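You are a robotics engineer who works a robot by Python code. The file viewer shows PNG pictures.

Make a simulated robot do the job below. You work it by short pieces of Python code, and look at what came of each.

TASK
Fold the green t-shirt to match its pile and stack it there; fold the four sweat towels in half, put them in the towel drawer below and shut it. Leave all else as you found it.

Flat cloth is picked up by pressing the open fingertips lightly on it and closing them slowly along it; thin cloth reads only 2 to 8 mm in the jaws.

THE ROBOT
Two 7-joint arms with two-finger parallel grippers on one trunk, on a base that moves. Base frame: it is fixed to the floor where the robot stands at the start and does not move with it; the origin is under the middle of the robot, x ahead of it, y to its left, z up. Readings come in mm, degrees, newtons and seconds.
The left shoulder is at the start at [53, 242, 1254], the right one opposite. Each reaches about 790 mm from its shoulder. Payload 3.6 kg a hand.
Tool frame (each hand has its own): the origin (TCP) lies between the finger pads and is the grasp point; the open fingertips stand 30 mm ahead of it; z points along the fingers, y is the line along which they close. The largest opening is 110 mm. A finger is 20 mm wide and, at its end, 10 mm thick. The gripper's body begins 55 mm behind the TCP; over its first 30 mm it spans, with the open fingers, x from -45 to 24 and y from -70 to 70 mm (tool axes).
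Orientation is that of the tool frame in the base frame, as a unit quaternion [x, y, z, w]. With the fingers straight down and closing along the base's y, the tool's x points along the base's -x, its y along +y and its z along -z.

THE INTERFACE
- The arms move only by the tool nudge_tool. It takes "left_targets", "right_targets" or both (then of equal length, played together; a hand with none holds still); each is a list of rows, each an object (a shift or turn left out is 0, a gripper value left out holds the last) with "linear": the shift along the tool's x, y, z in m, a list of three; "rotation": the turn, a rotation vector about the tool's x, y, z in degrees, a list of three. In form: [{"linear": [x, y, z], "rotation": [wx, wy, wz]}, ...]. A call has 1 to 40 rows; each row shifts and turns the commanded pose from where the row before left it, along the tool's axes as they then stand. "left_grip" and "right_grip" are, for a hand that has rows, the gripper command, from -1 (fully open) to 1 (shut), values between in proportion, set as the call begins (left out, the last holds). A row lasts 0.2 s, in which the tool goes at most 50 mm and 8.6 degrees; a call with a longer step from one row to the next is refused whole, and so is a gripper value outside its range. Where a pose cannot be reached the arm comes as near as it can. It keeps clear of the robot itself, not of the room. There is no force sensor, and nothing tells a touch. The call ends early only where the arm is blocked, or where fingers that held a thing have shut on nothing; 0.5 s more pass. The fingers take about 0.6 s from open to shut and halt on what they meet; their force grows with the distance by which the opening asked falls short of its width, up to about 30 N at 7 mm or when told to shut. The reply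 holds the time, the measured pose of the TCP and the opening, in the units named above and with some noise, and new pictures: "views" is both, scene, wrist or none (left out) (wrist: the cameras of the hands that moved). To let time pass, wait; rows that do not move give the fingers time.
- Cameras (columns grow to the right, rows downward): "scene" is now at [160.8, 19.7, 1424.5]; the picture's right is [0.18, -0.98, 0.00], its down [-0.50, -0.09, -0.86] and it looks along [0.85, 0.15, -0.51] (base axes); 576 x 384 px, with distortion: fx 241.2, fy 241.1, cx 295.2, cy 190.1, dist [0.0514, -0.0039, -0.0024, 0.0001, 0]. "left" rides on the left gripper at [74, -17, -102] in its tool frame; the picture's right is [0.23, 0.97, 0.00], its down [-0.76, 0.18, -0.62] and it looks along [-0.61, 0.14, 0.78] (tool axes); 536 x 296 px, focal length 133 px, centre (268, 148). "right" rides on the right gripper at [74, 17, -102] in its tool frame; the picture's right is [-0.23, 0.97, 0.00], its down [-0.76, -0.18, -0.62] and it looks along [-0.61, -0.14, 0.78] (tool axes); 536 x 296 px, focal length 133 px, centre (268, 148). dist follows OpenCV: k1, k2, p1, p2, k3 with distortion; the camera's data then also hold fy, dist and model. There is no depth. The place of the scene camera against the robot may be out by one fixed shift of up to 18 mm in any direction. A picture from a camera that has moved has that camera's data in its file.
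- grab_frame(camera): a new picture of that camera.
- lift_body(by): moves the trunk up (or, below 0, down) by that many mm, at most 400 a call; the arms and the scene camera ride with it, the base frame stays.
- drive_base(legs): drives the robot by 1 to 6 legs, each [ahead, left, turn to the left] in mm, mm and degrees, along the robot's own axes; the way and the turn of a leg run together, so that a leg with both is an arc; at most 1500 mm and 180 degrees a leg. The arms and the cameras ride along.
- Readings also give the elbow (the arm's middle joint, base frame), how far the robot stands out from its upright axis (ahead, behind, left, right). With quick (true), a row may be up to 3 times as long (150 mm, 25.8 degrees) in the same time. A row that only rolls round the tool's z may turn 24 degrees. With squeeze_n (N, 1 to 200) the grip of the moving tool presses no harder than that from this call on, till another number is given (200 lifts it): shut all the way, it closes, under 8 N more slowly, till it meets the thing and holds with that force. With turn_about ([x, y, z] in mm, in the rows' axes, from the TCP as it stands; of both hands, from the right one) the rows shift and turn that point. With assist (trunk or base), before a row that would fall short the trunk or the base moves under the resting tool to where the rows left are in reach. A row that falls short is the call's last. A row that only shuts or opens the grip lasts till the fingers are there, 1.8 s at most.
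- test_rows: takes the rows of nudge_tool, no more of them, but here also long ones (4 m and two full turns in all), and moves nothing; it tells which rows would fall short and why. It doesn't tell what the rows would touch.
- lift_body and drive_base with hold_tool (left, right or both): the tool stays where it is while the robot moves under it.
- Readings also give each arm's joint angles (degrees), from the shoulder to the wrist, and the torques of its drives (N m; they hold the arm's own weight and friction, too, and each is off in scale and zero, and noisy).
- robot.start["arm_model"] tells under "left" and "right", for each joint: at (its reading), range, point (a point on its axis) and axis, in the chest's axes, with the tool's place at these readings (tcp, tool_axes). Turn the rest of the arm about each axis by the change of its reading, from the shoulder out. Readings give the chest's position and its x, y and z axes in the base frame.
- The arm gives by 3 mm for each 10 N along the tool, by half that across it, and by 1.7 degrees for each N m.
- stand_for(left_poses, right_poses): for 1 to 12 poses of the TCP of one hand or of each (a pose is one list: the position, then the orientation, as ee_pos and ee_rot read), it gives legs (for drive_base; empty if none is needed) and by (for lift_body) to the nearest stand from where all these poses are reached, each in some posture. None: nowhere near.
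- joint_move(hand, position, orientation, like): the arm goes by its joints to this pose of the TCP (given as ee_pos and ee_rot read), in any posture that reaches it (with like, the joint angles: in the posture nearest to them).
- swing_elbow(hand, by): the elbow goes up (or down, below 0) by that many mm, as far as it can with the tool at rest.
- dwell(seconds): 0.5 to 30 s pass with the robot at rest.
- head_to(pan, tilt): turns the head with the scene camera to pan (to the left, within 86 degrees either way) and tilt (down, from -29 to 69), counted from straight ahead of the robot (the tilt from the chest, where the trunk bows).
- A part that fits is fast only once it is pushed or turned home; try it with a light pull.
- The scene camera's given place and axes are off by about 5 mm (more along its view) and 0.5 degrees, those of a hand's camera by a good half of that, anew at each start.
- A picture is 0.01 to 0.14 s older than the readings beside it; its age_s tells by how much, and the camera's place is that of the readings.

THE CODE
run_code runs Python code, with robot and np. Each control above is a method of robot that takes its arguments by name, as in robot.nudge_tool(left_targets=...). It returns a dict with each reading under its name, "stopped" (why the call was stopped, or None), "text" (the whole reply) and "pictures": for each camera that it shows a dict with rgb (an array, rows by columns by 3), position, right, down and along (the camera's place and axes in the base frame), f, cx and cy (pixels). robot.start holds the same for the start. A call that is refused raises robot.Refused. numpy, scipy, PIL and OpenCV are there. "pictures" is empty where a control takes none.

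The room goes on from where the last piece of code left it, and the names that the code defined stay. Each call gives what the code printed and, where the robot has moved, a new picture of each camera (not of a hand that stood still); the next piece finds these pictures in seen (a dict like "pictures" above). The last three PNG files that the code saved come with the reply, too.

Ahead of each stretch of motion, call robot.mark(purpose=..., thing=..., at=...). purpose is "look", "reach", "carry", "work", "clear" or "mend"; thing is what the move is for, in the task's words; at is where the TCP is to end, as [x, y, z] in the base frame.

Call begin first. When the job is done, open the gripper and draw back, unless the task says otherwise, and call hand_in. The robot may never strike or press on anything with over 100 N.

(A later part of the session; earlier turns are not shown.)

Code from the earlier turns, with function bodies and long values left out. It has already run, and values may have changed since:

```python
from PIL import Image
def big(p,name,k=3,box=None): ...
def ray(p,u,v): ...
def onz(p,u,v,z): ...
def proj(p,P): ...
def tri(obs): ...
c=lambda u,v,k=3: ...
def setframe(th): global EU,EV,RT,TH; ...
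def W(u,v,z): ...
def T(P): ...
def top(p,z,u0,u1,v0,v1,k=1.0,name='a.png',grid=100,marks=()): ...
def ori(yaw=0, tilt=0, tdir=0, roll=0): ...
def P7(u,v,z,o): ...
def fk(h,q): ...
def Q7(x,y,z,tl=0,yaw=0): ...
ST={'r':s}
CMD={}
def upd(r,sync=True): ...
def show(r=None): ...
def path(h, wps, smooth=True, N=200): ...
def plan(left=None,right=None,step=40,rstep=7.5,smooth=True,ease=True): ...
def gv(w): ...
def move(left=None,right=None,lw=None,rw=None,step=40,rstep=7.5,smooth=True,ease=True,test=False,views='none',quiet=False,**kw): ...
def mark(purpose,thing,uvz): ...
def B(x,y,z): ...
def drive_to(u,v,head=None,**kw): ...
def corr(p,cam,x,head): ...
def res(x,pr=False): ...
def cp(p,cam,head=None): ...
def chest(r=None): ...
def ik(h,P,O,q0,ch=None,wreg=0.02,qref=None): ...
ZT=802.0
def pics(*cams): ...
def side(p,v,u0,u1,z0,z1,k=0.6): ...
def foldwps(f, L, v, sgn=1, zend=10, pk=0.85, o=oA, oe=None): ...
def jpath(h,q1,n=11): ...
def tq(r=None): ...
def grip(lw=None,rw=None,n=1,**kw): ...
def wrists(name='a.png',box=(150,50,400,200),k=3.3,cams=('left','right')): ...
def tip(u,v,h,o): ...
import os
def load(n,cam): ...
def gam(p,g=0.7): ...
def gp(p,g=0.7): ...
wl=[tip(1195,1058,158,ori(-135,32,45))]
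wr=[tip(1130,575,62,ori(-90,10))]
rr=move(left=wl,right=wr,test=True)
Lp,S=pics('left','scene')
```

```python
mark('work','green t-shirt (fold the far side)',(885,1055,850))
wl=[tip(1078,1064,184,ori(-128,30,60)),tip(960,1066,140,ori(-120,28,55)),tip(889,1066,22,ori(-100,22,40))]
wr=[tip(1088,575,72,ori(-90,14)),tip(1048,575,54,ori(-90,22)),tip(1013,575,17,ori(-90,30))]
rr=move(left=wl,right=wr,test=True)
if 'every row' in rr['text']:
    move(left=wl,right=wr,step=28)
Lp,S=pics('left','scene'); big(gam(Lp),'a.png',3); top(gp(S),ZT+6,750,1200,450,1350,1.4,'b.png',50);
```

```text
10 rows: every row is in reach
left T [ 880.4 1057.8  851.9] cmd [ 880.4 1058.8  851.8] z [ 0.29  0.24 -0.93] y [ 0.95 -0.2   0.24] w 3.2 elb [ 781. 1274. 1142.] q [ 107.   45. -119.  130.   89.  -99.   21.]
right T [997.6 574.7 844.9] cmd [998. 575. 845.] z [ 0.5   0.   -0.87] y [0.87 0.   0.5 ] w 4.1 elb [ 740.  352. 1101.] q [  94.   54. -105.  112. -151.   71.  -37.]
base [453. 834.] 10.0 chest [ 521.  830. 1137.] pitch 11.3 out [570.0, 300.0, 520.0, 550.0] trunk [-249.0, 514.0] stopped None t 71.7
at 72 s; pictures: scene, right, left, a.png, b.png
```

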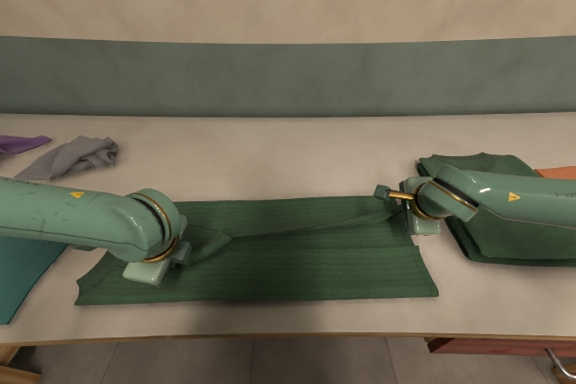

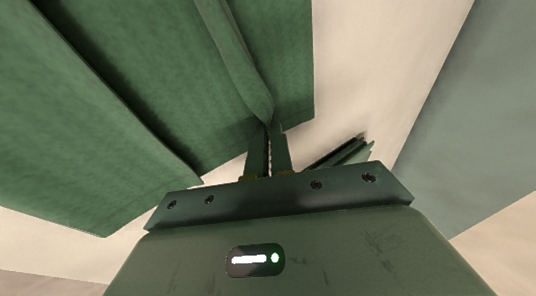

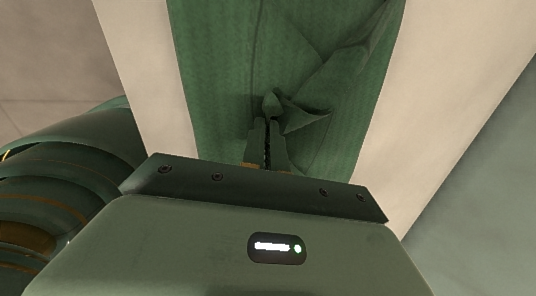

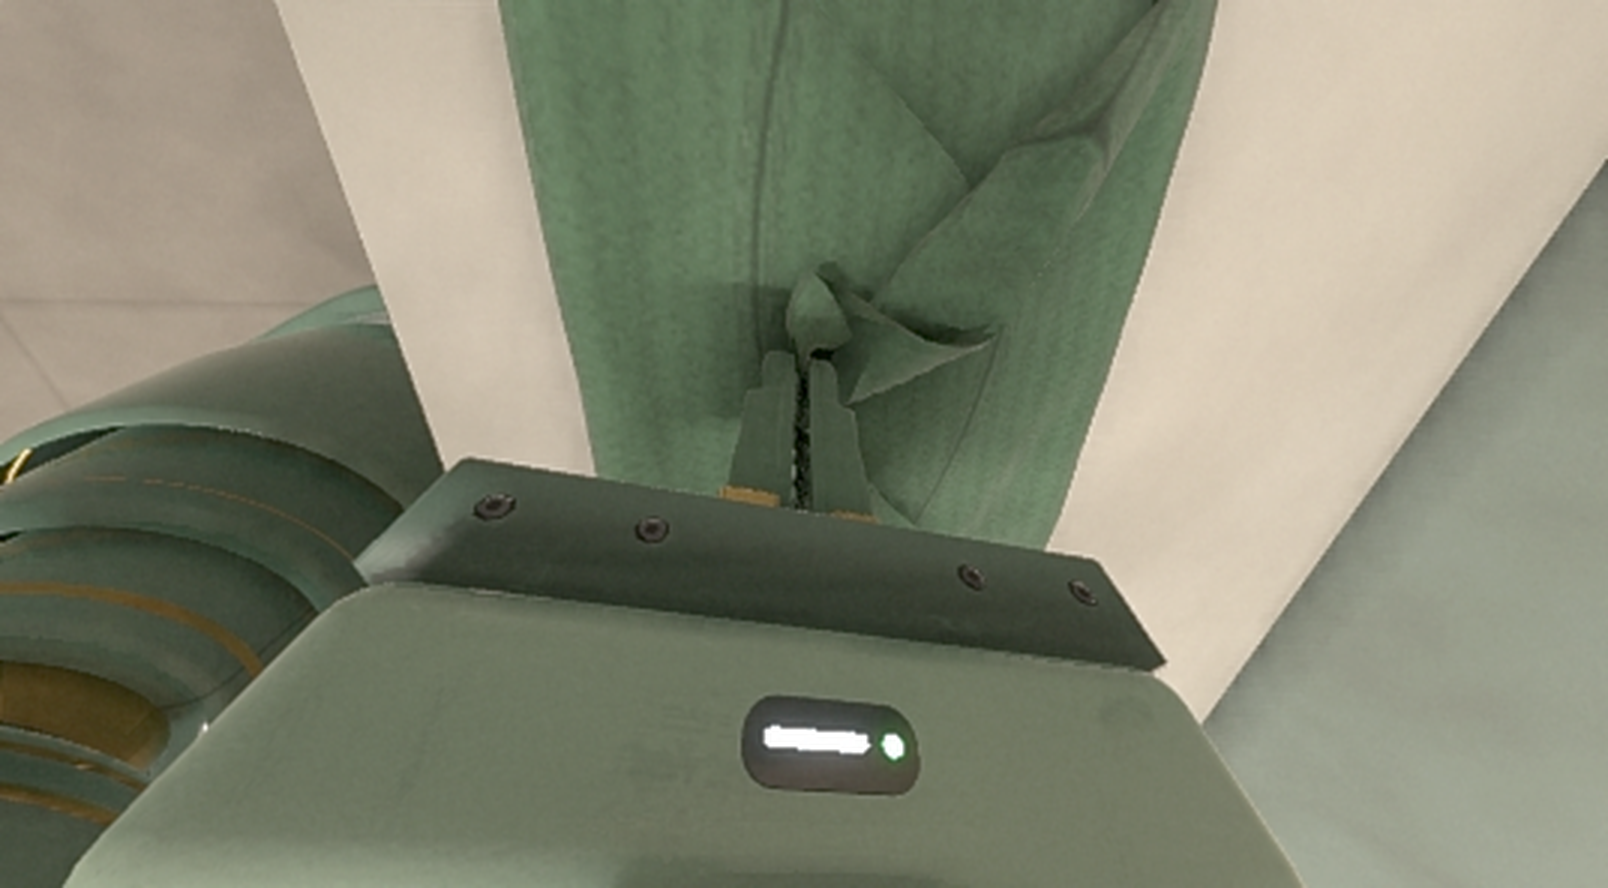

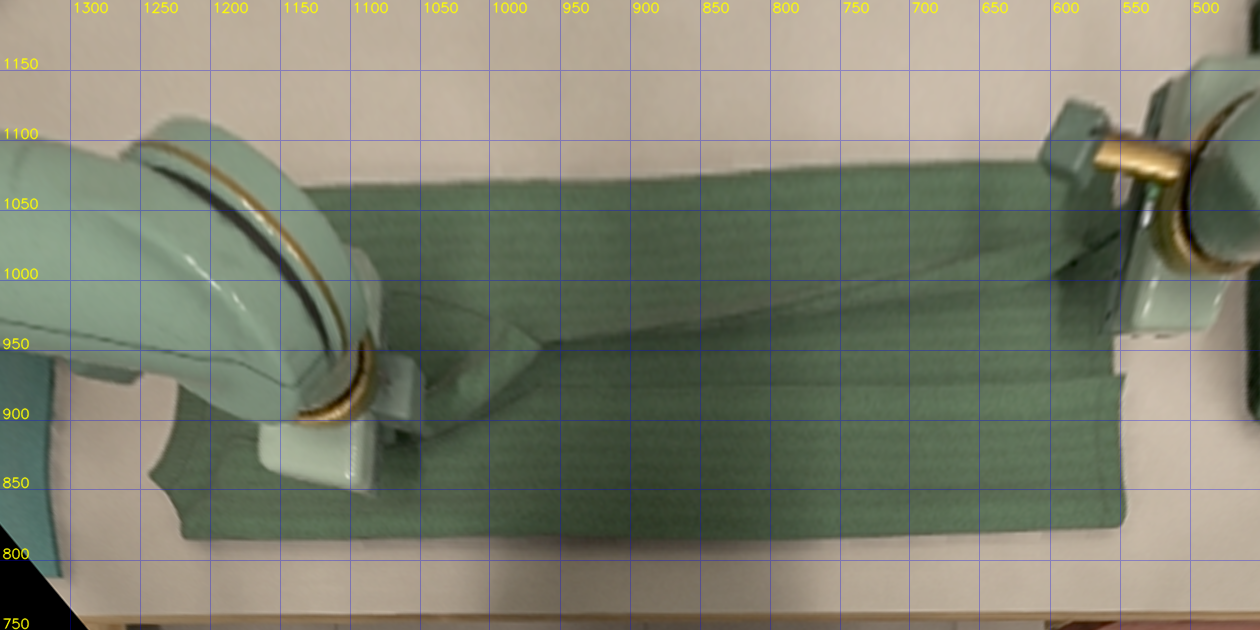

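```python
mark('clear','green t-shirt (let the far flap go)',(850,1066,920))
move(left=[tip(880,1062,23,ori(-95,16,30))],right=[tip(997,575,19,ori(-90,20))],lw=44,rw=44,step=8,rstep=4)
wrists(box=(130,20,400,200),k=3);
```

```text
left T [ 872.8 1057.8  854.4] cmd [ 872.8 1057.9  853.8] z [ 0.24  0.14 -0.96] y [ 0.97 -0.1   0.23] w 44.3 elb [ 763. 1294. 1142.] q [ 107.   50. -118.  131.   89.  -92.   19.]
right T [986.4 574.5 848.9] cmd [986.7 575.  849.2] z [ 0.34  0.   -0.94] y [0.94 0.   0.34] w 44.0 elb [ 750.  358. 1116.] q [  99.   52. -107.  109. -137.   74.  -46.]
base [453. 834.] 10.0 chest [ 521.  831. 1136.] pitch 11.4 out [580.0, 300.0, 540.0, 540.0] trunk [-249.0, 514.0] stopped None t 72.7
at 73 s; pictures: scene, right, left, a.png
```

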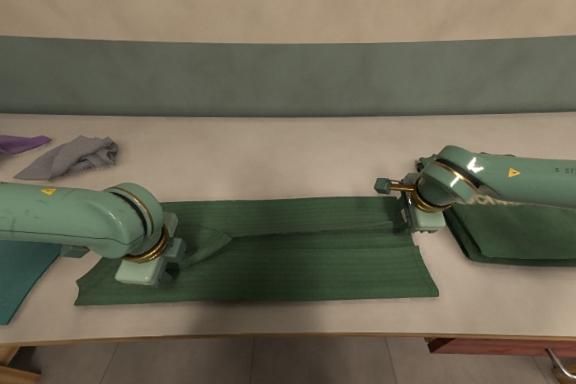

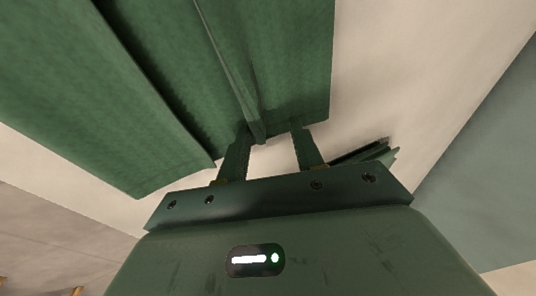

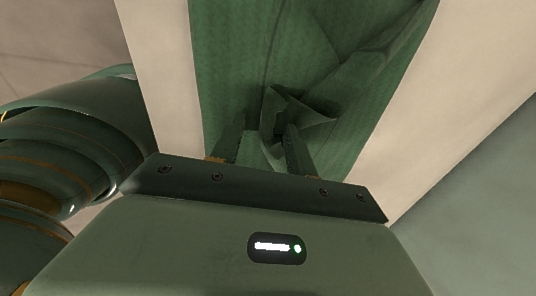

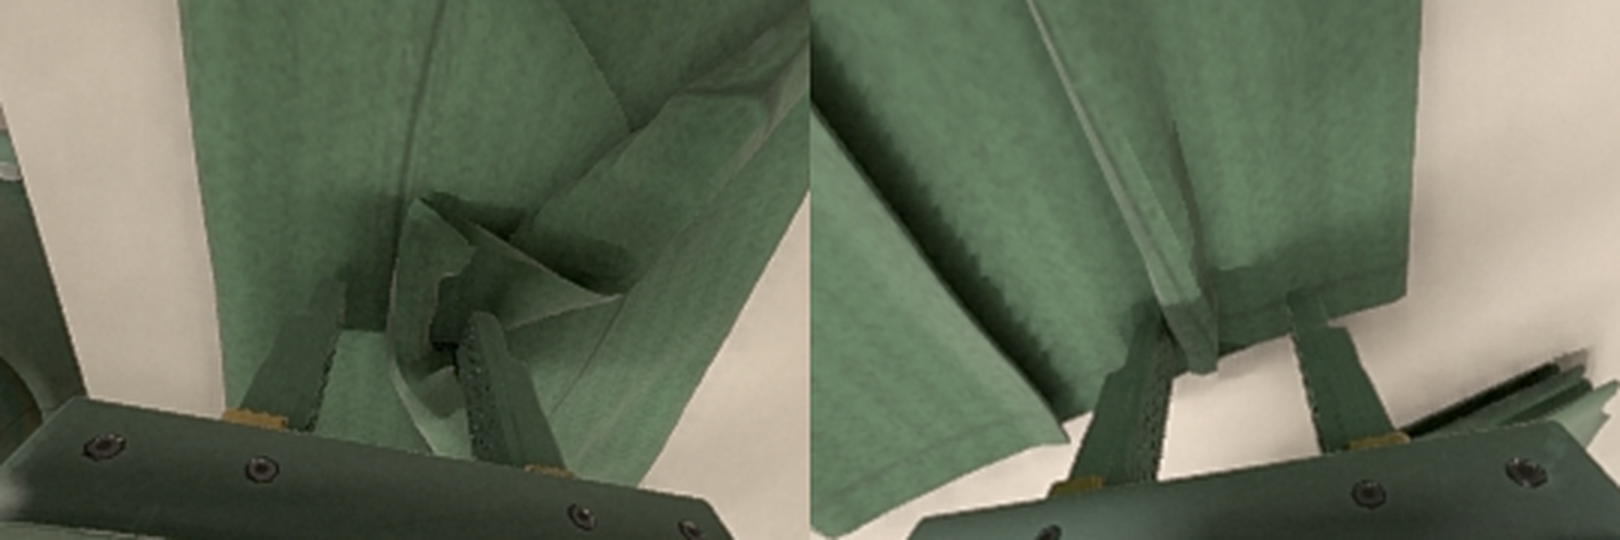

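```python
wl=[tip(862,1062,22,ori(-90,4)),tip(825,1062,23,ori(-90,0)),tip(815,1075,90,ori(-95,0))]
wr=[tip(982,575,17,ori(-90,4)),tip(942,575,18,ori(-90,0)),tip(915,560,90,ori(-95,0))]
rr=move(left=wl,right=wr,test=True)
if 'every row' in rr['text']:
    move(left=wl,right=wr,step=18)
Lp,Rp,S=pics('left','right','scene'); big(np.vstack([gam(Lp),gam(Rp)]),'a.png',2); top(gp(S),ZT+6,750,1200,450,1350,1.4,'b.png',50);
```

```text
6 rows: every row is in reach
left T [ 814.  1074.8  922.4] cmd [ 815. 1075.  922.] z [ 0.  0. -1.] y [ 1.   -0.09  0.  ] w 44.3 elb [ 705. 1337. 1168.] q [ 118.   63. -113.  138.  117.  -95.    7.]
right T [914.7 560.1 921.7] cmd [915. 560. 922.] z [ 0.  0. -1.] y [ 1.   -0.09  0.  ] w 44.0 elb [ 729.  342. 1158.] q [ 111.   57. -106.  114. -118.   97.  -58.]
base [453. 834.] 10.0 chest [ 521.  831. 1136.] pitch 11.3 out [520.0, 300.0, 580.0, 560.0] trunk [-249.0, 514.0] stopped None t 75.6
at 76 s; pictures: scene, right, left, a.png, b.png
```

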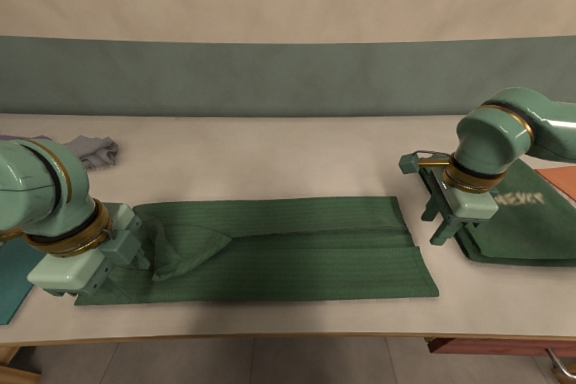

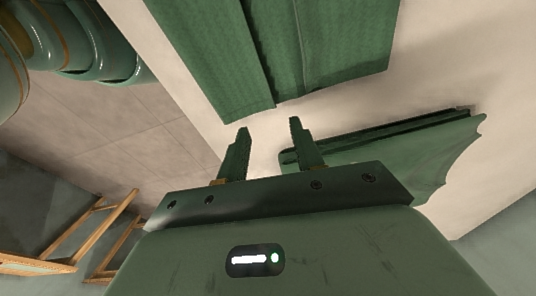

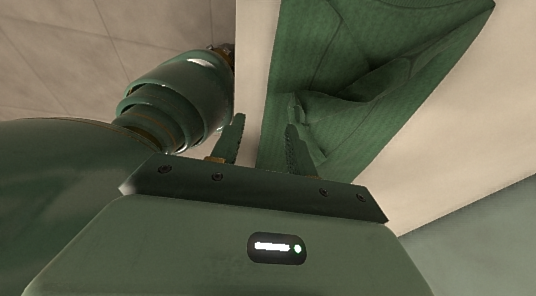

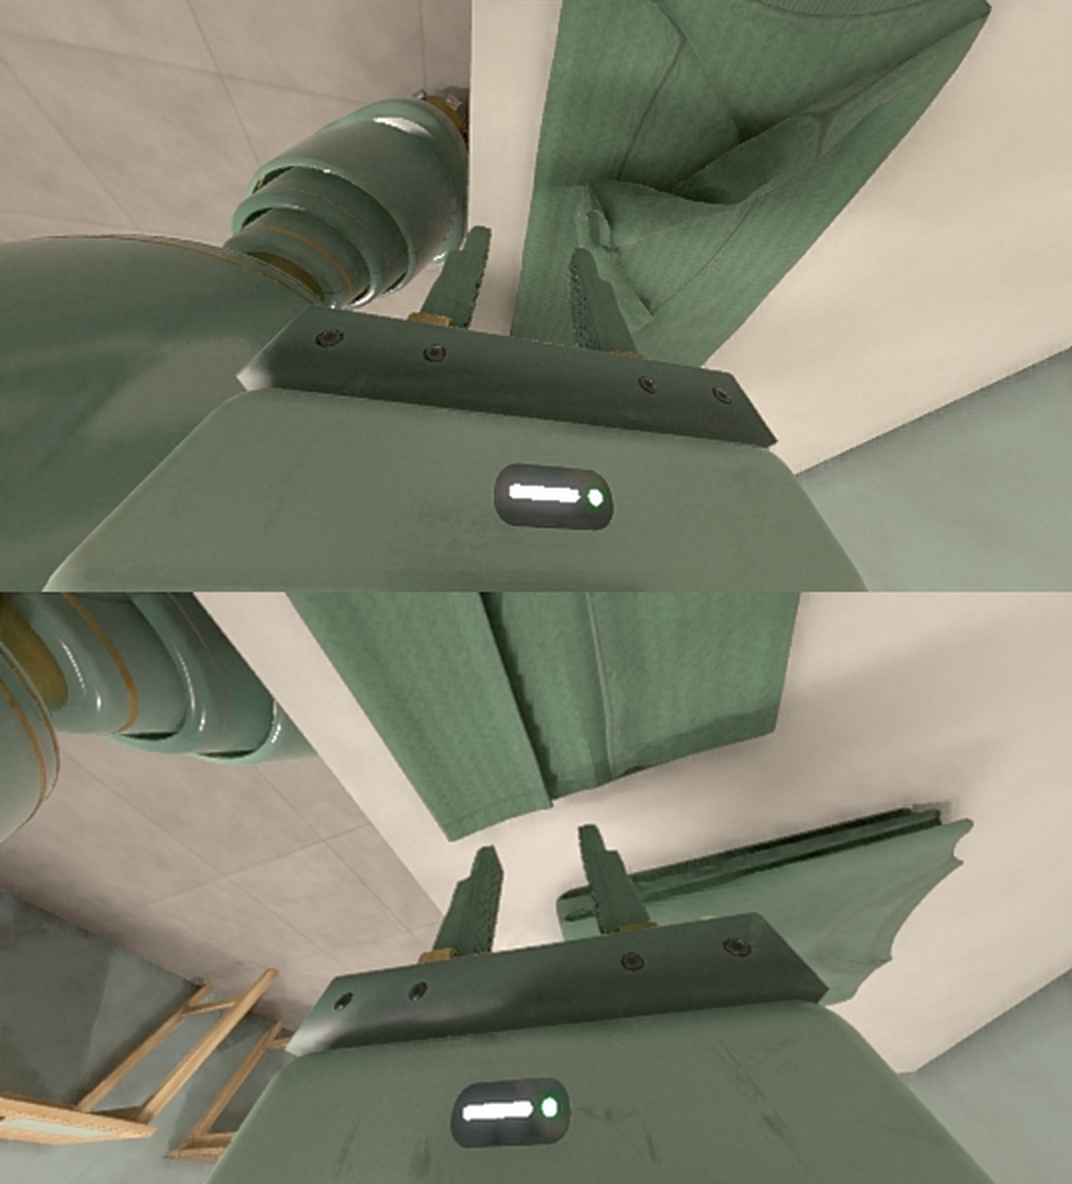

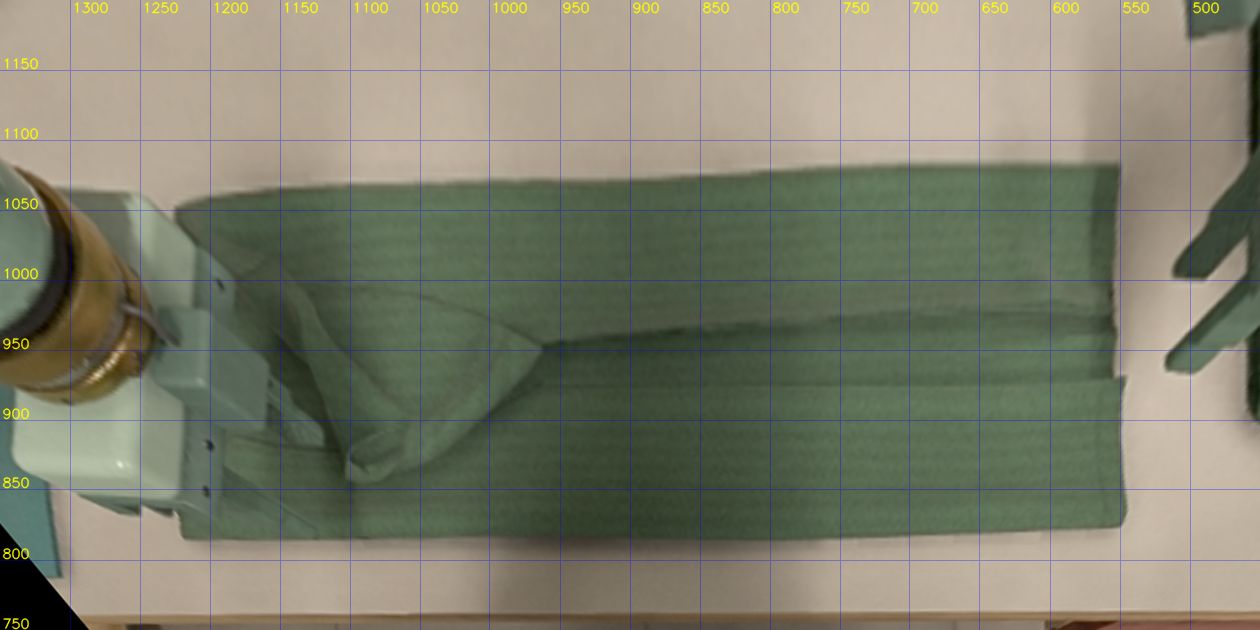

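```python
oB=ori(-180)
mark('reach','green t-shirt, hem corners',(950,568,835))
r=drive_to(490,630)
wl=[tip(1000,700,85,ori(-150)),tip(1062,568,30,oB)]
wr=[tip(870,500,85,ori(-150)),tip(846,566,30,oB)]
rr=move(left=wl,right=wr,test=True)
if 'every row' in rr['text']:
    move(left=wl,right=wr,lw=44,rw=44)
    Lp,Rp,S=pics('left','right','scene')
    def tops(ps,z,u0,u1,v0,v1,k,name='a.png',grid=50,marks=(),g=0.75):
        ims=[]
        for p in ps:
            top(gp(p,g),z,u0,u1,v0,v1,k,'t.png',grid,marks); ims.append(np.array(Image.open('t.png')))
        os.remove('t.png'); Image.fromarray(np.hstack(ims)).save(name)
    tops([Lp,Rp,S],ZT+6,780,1130,480,720,2.2)
```

```text
left T [850.3 876.7 922.4] cmd [850.3 876.7 922.4] z [ 0.  0. -1.] y [ 1.   -0.07  0.  ] w 44.3 elb [ 738. 1138. 1168.] q [ 118.   63. -113.  138.  117.  -95.    7.]
right T [957.1 362.7 921.8] cmd [957.1 362.7 921.8] z [ 0.  0. -1.] y [ 1.   -0.08  0.  ] w 44.0 elb [ 773.  142. 1158.] q [ 111.   57. -106.  114. -118.   97.  -59.]
base [489. 628.] 11.0 chest [ 560.  629. 1137.] pitch 11.4 out [520.0, 310.0, 580.0, 560.0] trunk [-250.0, 513.0] stopped None t 77.5
12 rows: every row is in reach
left T [1062.   567.8  862.8] cmd [1062.  568.  862.] z [-0.  0. -1.] y [ 0. -1. -0.] w 44.3 elb [ 876.  787. 1085.] q [  92.  -10.  -91.   45.  115. -102.  -93.]
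right T [845.9 565.9 861.6] cmd [846. 566. 862.] z [-0.01 -0.   -1.  ] y [-0. -1.  0.] w 44.0 elb [ 865.  278. 1065.] q [  88.   26.  -94.  125. -140.  108.   65.]
base [489. 628.] 11.0 chest [ 560.  629. 1137.] pitch 11.4 out [680.0, 310.0, 300.0, 410.0] trunk [-250.0, 513.0] stopped None t 80.3
at 80 s; pictures: scene, right, left, a.png
```

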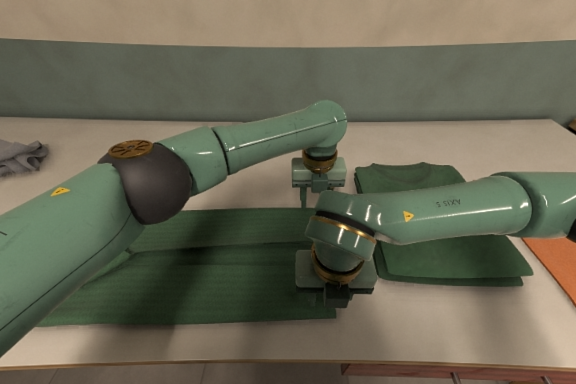

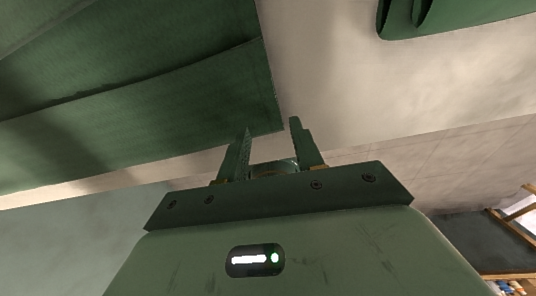

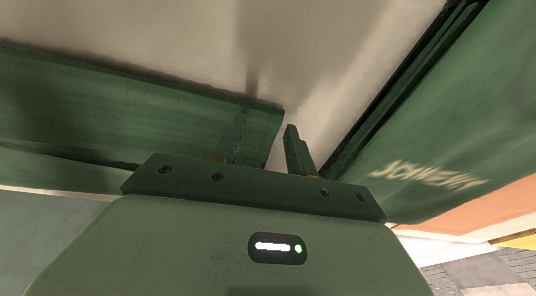

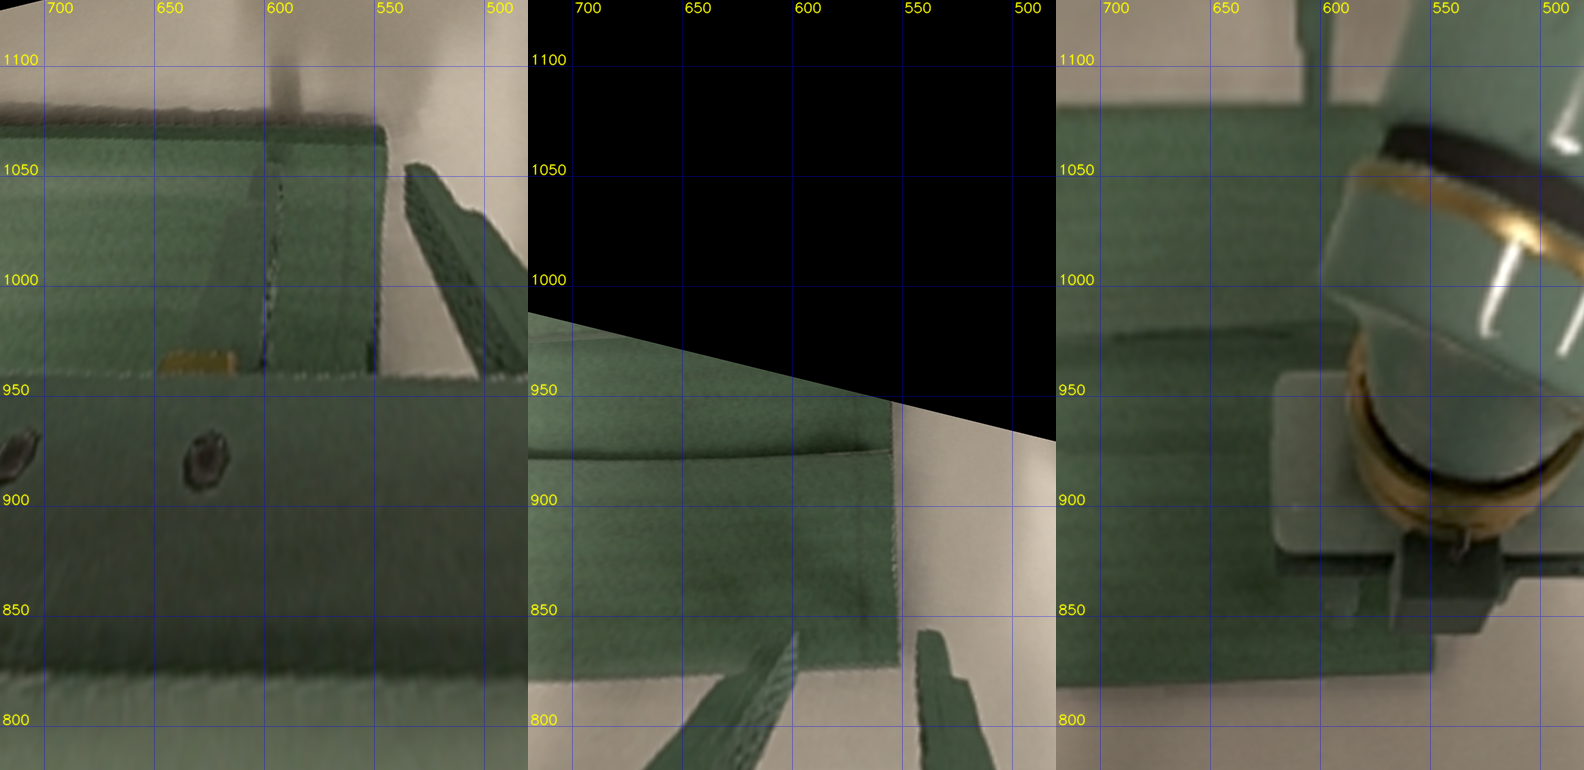

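```python
def press():
    r=ST['r']; return {h:round(r[h+'_ee_pos'][2]-CMD[h][0][2],1) for h in('left','right')}
move(left=[tip(1053,563,0,oB)],right=[tip(850,569,1,oB)],step=8,quiet=True); print(press()); show(); tq()
```

```text
{'left': np.float64(3.0), 'right': np.float64(2.5)}
left T [1053.3  563.9  835. ] cmd [1053.  563.  832.] z [ 0.  0. -1.] y [ 0. -1. -0.] w 44.6 elb [ 873.  786. 1073.] q [ 90. -11. -94.  45. 113. -97. -93.]
right T [849.2 568.9 835.5] cmd [850. 569. 833.] z [-0.  0. -1.] y [ 0. -1. -0.] w 44.0 elb [ 862.  280. 1049.] q [  85.   26.  -96.  122. -142.  105.   65.]
base [489. 628.] 11.0 chest [ 559.  629. 1136.] pitch 11.3 out [670.0, 310.0, 300.0, 410.0] trunk [-250.0, 513.0] stopped None t 81.5
tq L [16.01, -2.76, 3.36, -0.1, 0.39, 0.19, -0.01] R [7.4, 0.71, 6.25, 2.05, -0.13, -0.23, 0.13]
at 82 s; pictures: scene, right, left
```

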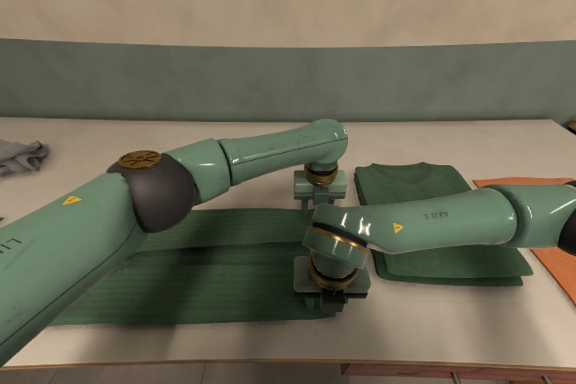

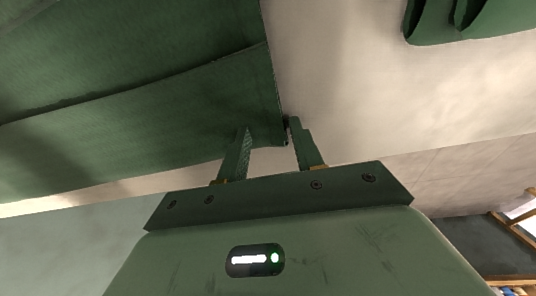

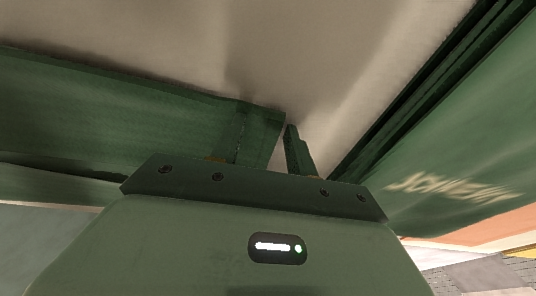

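```python
grip(0,0,squeeze_n=7); grip(0,0,squeeze_n=200); wrists();
S=pics('scene'); top(gp(S),ZT+6,750,1200,450,1350,1.4,'b.png',50);
```

```text
left T [1053.   563.6  834.8] cmd [1053.  563.  832.] z [ 0. -0. -1.] y [ 0.01 -1.    0.  ] w 5.9 elb [ 873.  786. 1073.] q [ 90. -11. -94.  46. 113. -97. -93.]
right T [849.7 570.1 835.9] cmd [850. 569. 833.] z [ 0.  0. -1.] y [ 0. -1. -0.] w 8.4 elb [ 862.  281. 1049.] q [  86.   26.  -96.  122. -142.  105.   65.]
base [489. 628.] 11.0 chest [ 559.  630. 1136.] pitch 11.3 out [670.0, 310.0, 300.0, 410.0] trunk [-250.0, 513.0] stopped None t 84.8
left T [1052.8  563.6  835.1] cmd [1053.  563.  832.] z [ 0.  0. -1.] y [ 0.01 -1.   -0.  ] w 4.3 elb [ 873.  786. 1073.] q [ 90. -11. -94.  46. 113. -97. -93.]
right T [849.7 570.1 835.8] cmd [850. 569. 833.] z [ 0.  0. -1.] y [ 0. -1. -0.] w 8.4 elb [ 862.  281. 1049.] q [  86.   26.  -96.  122. -142.  105.   65.]
base [489. 628.] 11.0 chest [ 559.  630. 1136.] pitch 11.3 out [670.0, 310.0, 300.0, 410.0] trunk [-250.0, 513.0] stopped None t 85.4
at 85 s; pictures: scene, right, left, a.png, b.png
```

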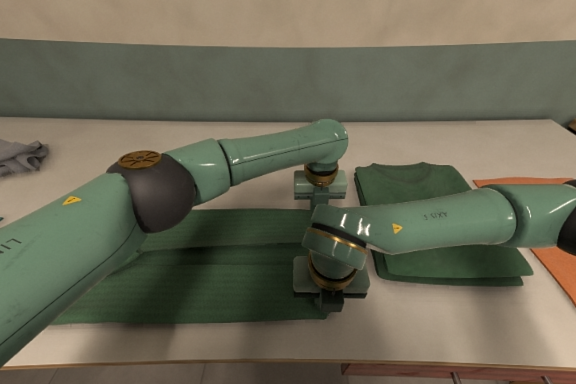

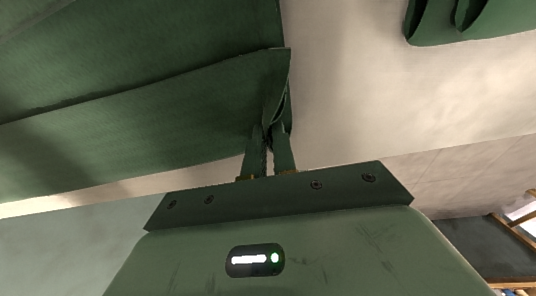

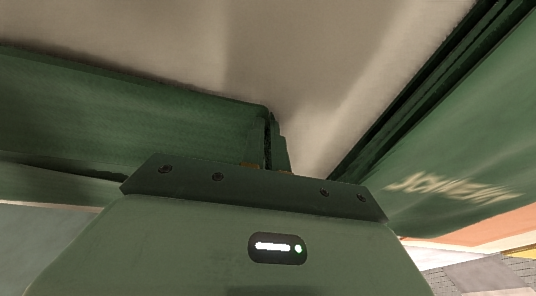

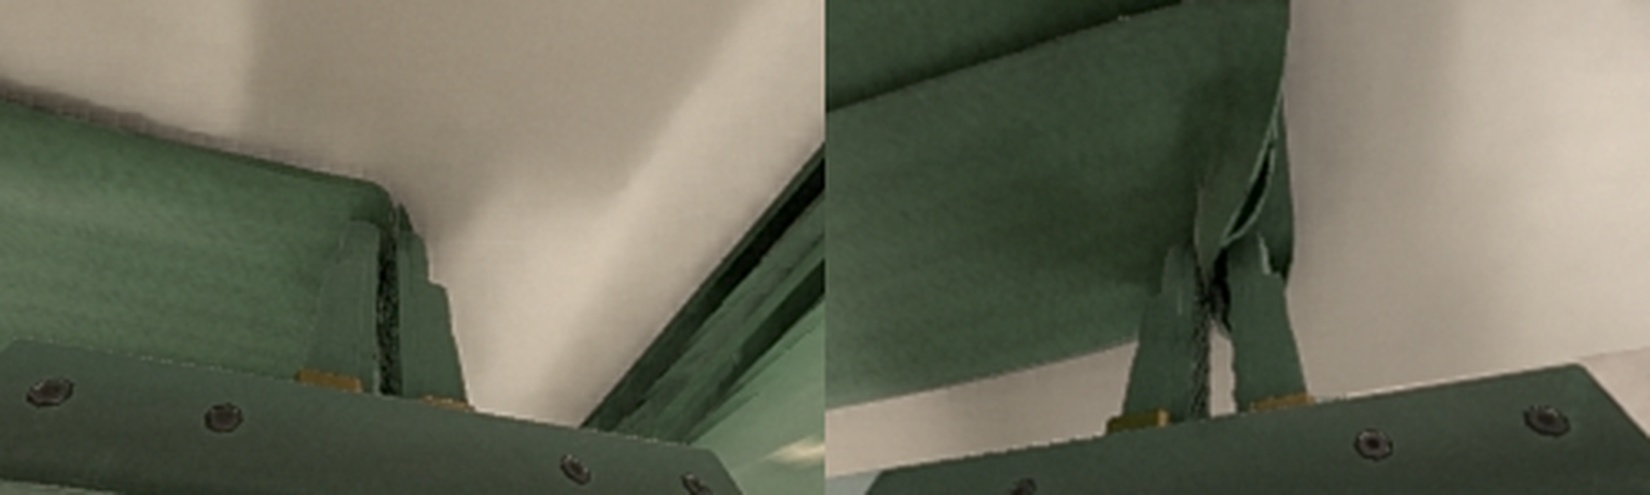

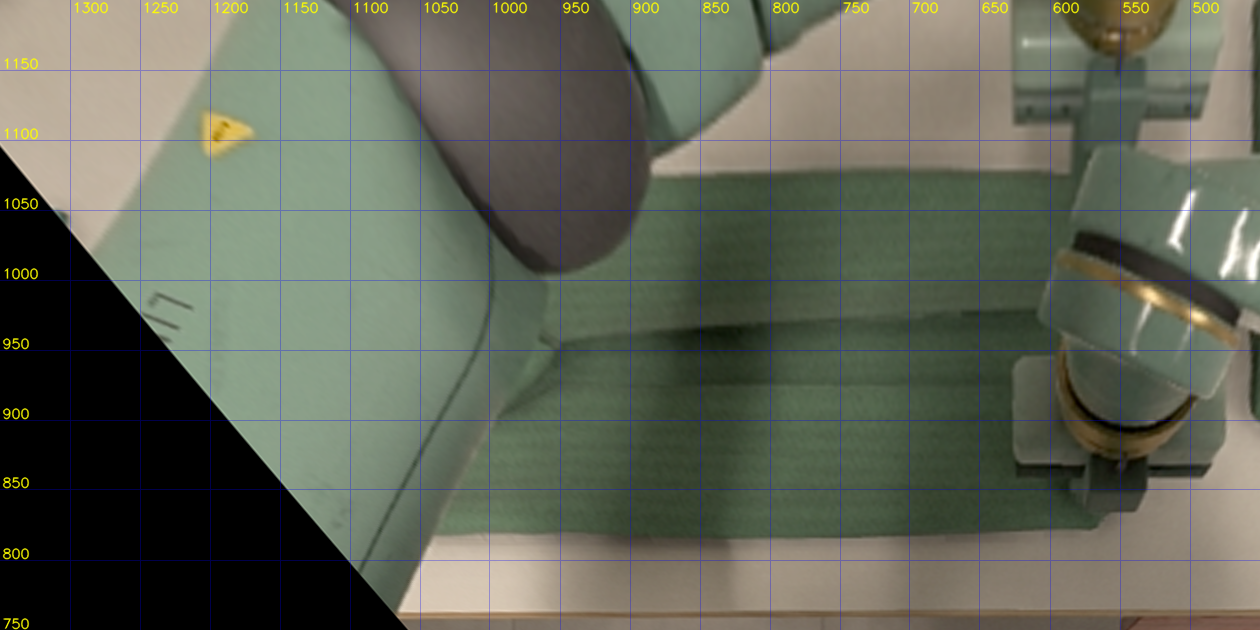

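```python
mark('work','green t-shirt (fold the hem up to the shoulders)',(940,1190,860))
wl=[tip(1052,605,95,ori(-180,4,-90)),tip(1048,700,225,ori(-180,10,-90))]
wr=[tip(849,608,95,ori(-180,4,-90)),tip(845,702,225,ori(-180,10,-90))]
rr=move(left=wl,right=wr,test=True)
if 'every row' in rr['text']:
    move(left=wl,right=wr,step=32)
    Lp,Rp,S=pics('left','right','scene'); big(np.vstack([gam(Lp),gam(Rp)]),'a.png',2); big(gam(S),'b.png',2.5)
```

```text
7 rows: every row is in reach
left T [1047.6  706.2 1057. ] cmd [1048.   705.2 1056.5] z [ 0.   -0.17 -0.99] y [ 0.   -0.99  0.17] w 3.8 elb [ 873.  963. 1185.] q [ 111.   22.  -84.   79.  139. -114.  -84.]
right T [ 844.7  707.9 1056.3] cmd [ 845.   707.2 1056.5] z [-0.   -0.17 -0.99] y [ 0.   -0.99  0.17] w 3.2 elb [ 875.  454. 1217.] q [ 117.   -6.  -83.   93. -119.  130.   55.]
base [489. 628.] 11.0 chest [ 560.  629. 1136.] pitch 11.4 out [660.0, 310.0, 400.0, 300.0] trunk [-250.0, 513.0] stopped None t 87.8
at 88 s; pictures: scene, right, left, a.png, b.png
```

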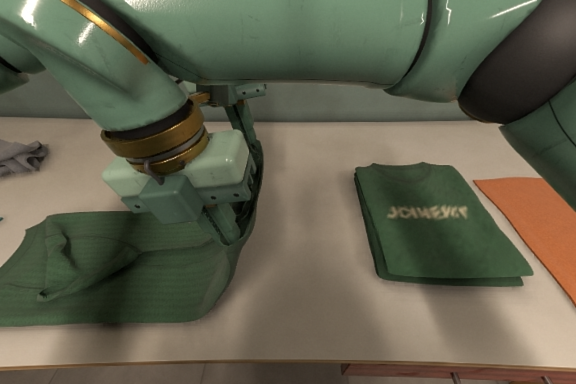

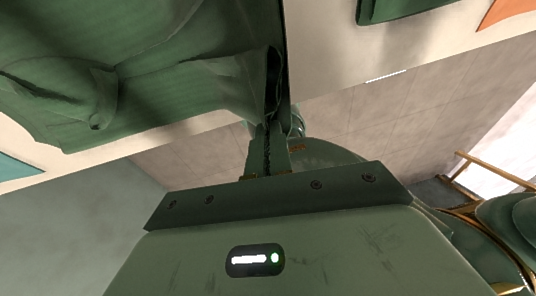

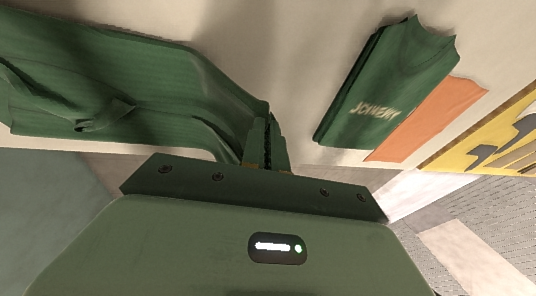

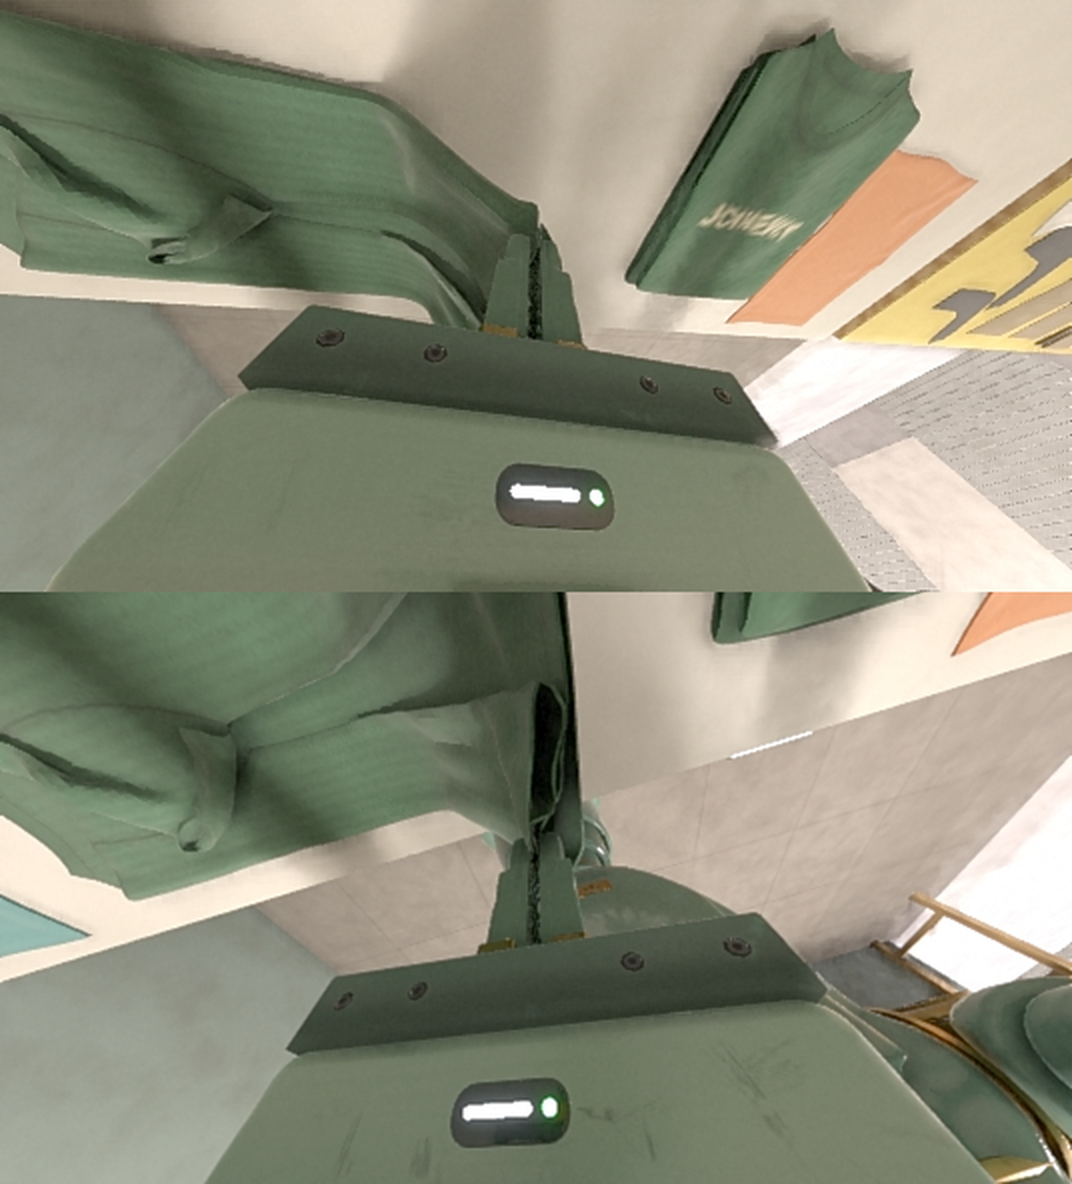

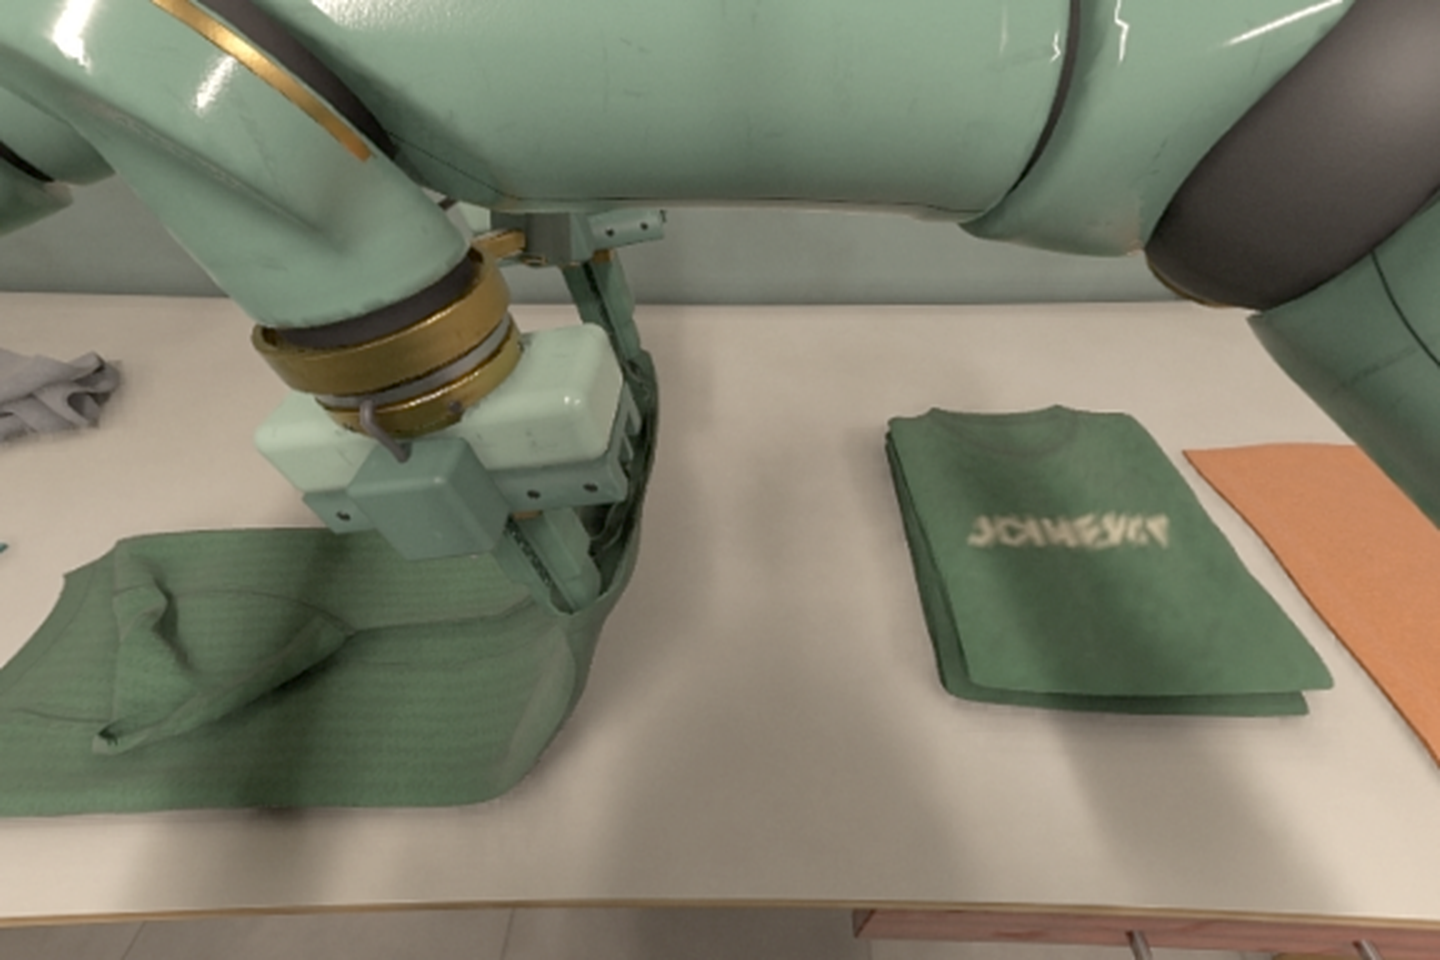

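```python
r=drive_to(490,1005)
wl=[tip(1043,1148,135,ori(-180,14,-90)),tip(1040,1188,32,ori(-180,14,-90))]
wr=[tip(841,1148,135,ori(-180,12,-90)),tip(839,1186,32,ori(-180,14,-90))]
rr=move(left=wl,right=wr,test=True)
if 'every row' in rr['text']:
    move(left=wl,right=wr,step=30)
Lp,Rp,S=pics('left','right','scene'); big(np.vstack([gam(Lp),gam(Rp)]),'a.png',2); tops([Lp,Rp,S],ZT+12,760,1130,850,1300,1.25,'b.png')
```

```text
left T [1050.4 1074.7 1056.7] cmd [1050.4 1074.7 1056.7] z [ 0.   -0.18 -0.98] y [-0.01 -0.98  0.18] w 3.8 elb [ 877. 1333. 1184.] q [ 110.   22.  -83.   79.  139. -113.  -84.]
right T [ 847.4 1077.8 1055.7] cmd [ 847.4 1077.8 1055.7] z [-0.01 -0.18 -0.98] y [-0.01 -0.98  0.18] w 3.2 elb [ 875.  824. 1217.] q [ 117.   -7.  -84.   93. -119.  130.   55.]
base [ 491. 1003.] 10.4 chest [ 562. 1002. 1136.] pitch 11.4 out [660.0, 310.0, 410.0, 300.0] trunk [-250.0, 514.0] stopped None t 91.6
6 rows: right hand would fall short: row 4, 5, 6 (row 4: joint 2 at its end (1 is at the shoulder); short by 23.0 mm and 3.0 degrees; no clear posture reaches the last pose from here; it does with the base 71.0 mm ahead and 71.0 to the left; it does with the tool turned by [15.0, 3.0, 0.0] degrees about the base axes; with assist the robot looks for a place from which the rows are in reach)
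at 92 s; pictures: scene, right, left, a.png, b.png
```

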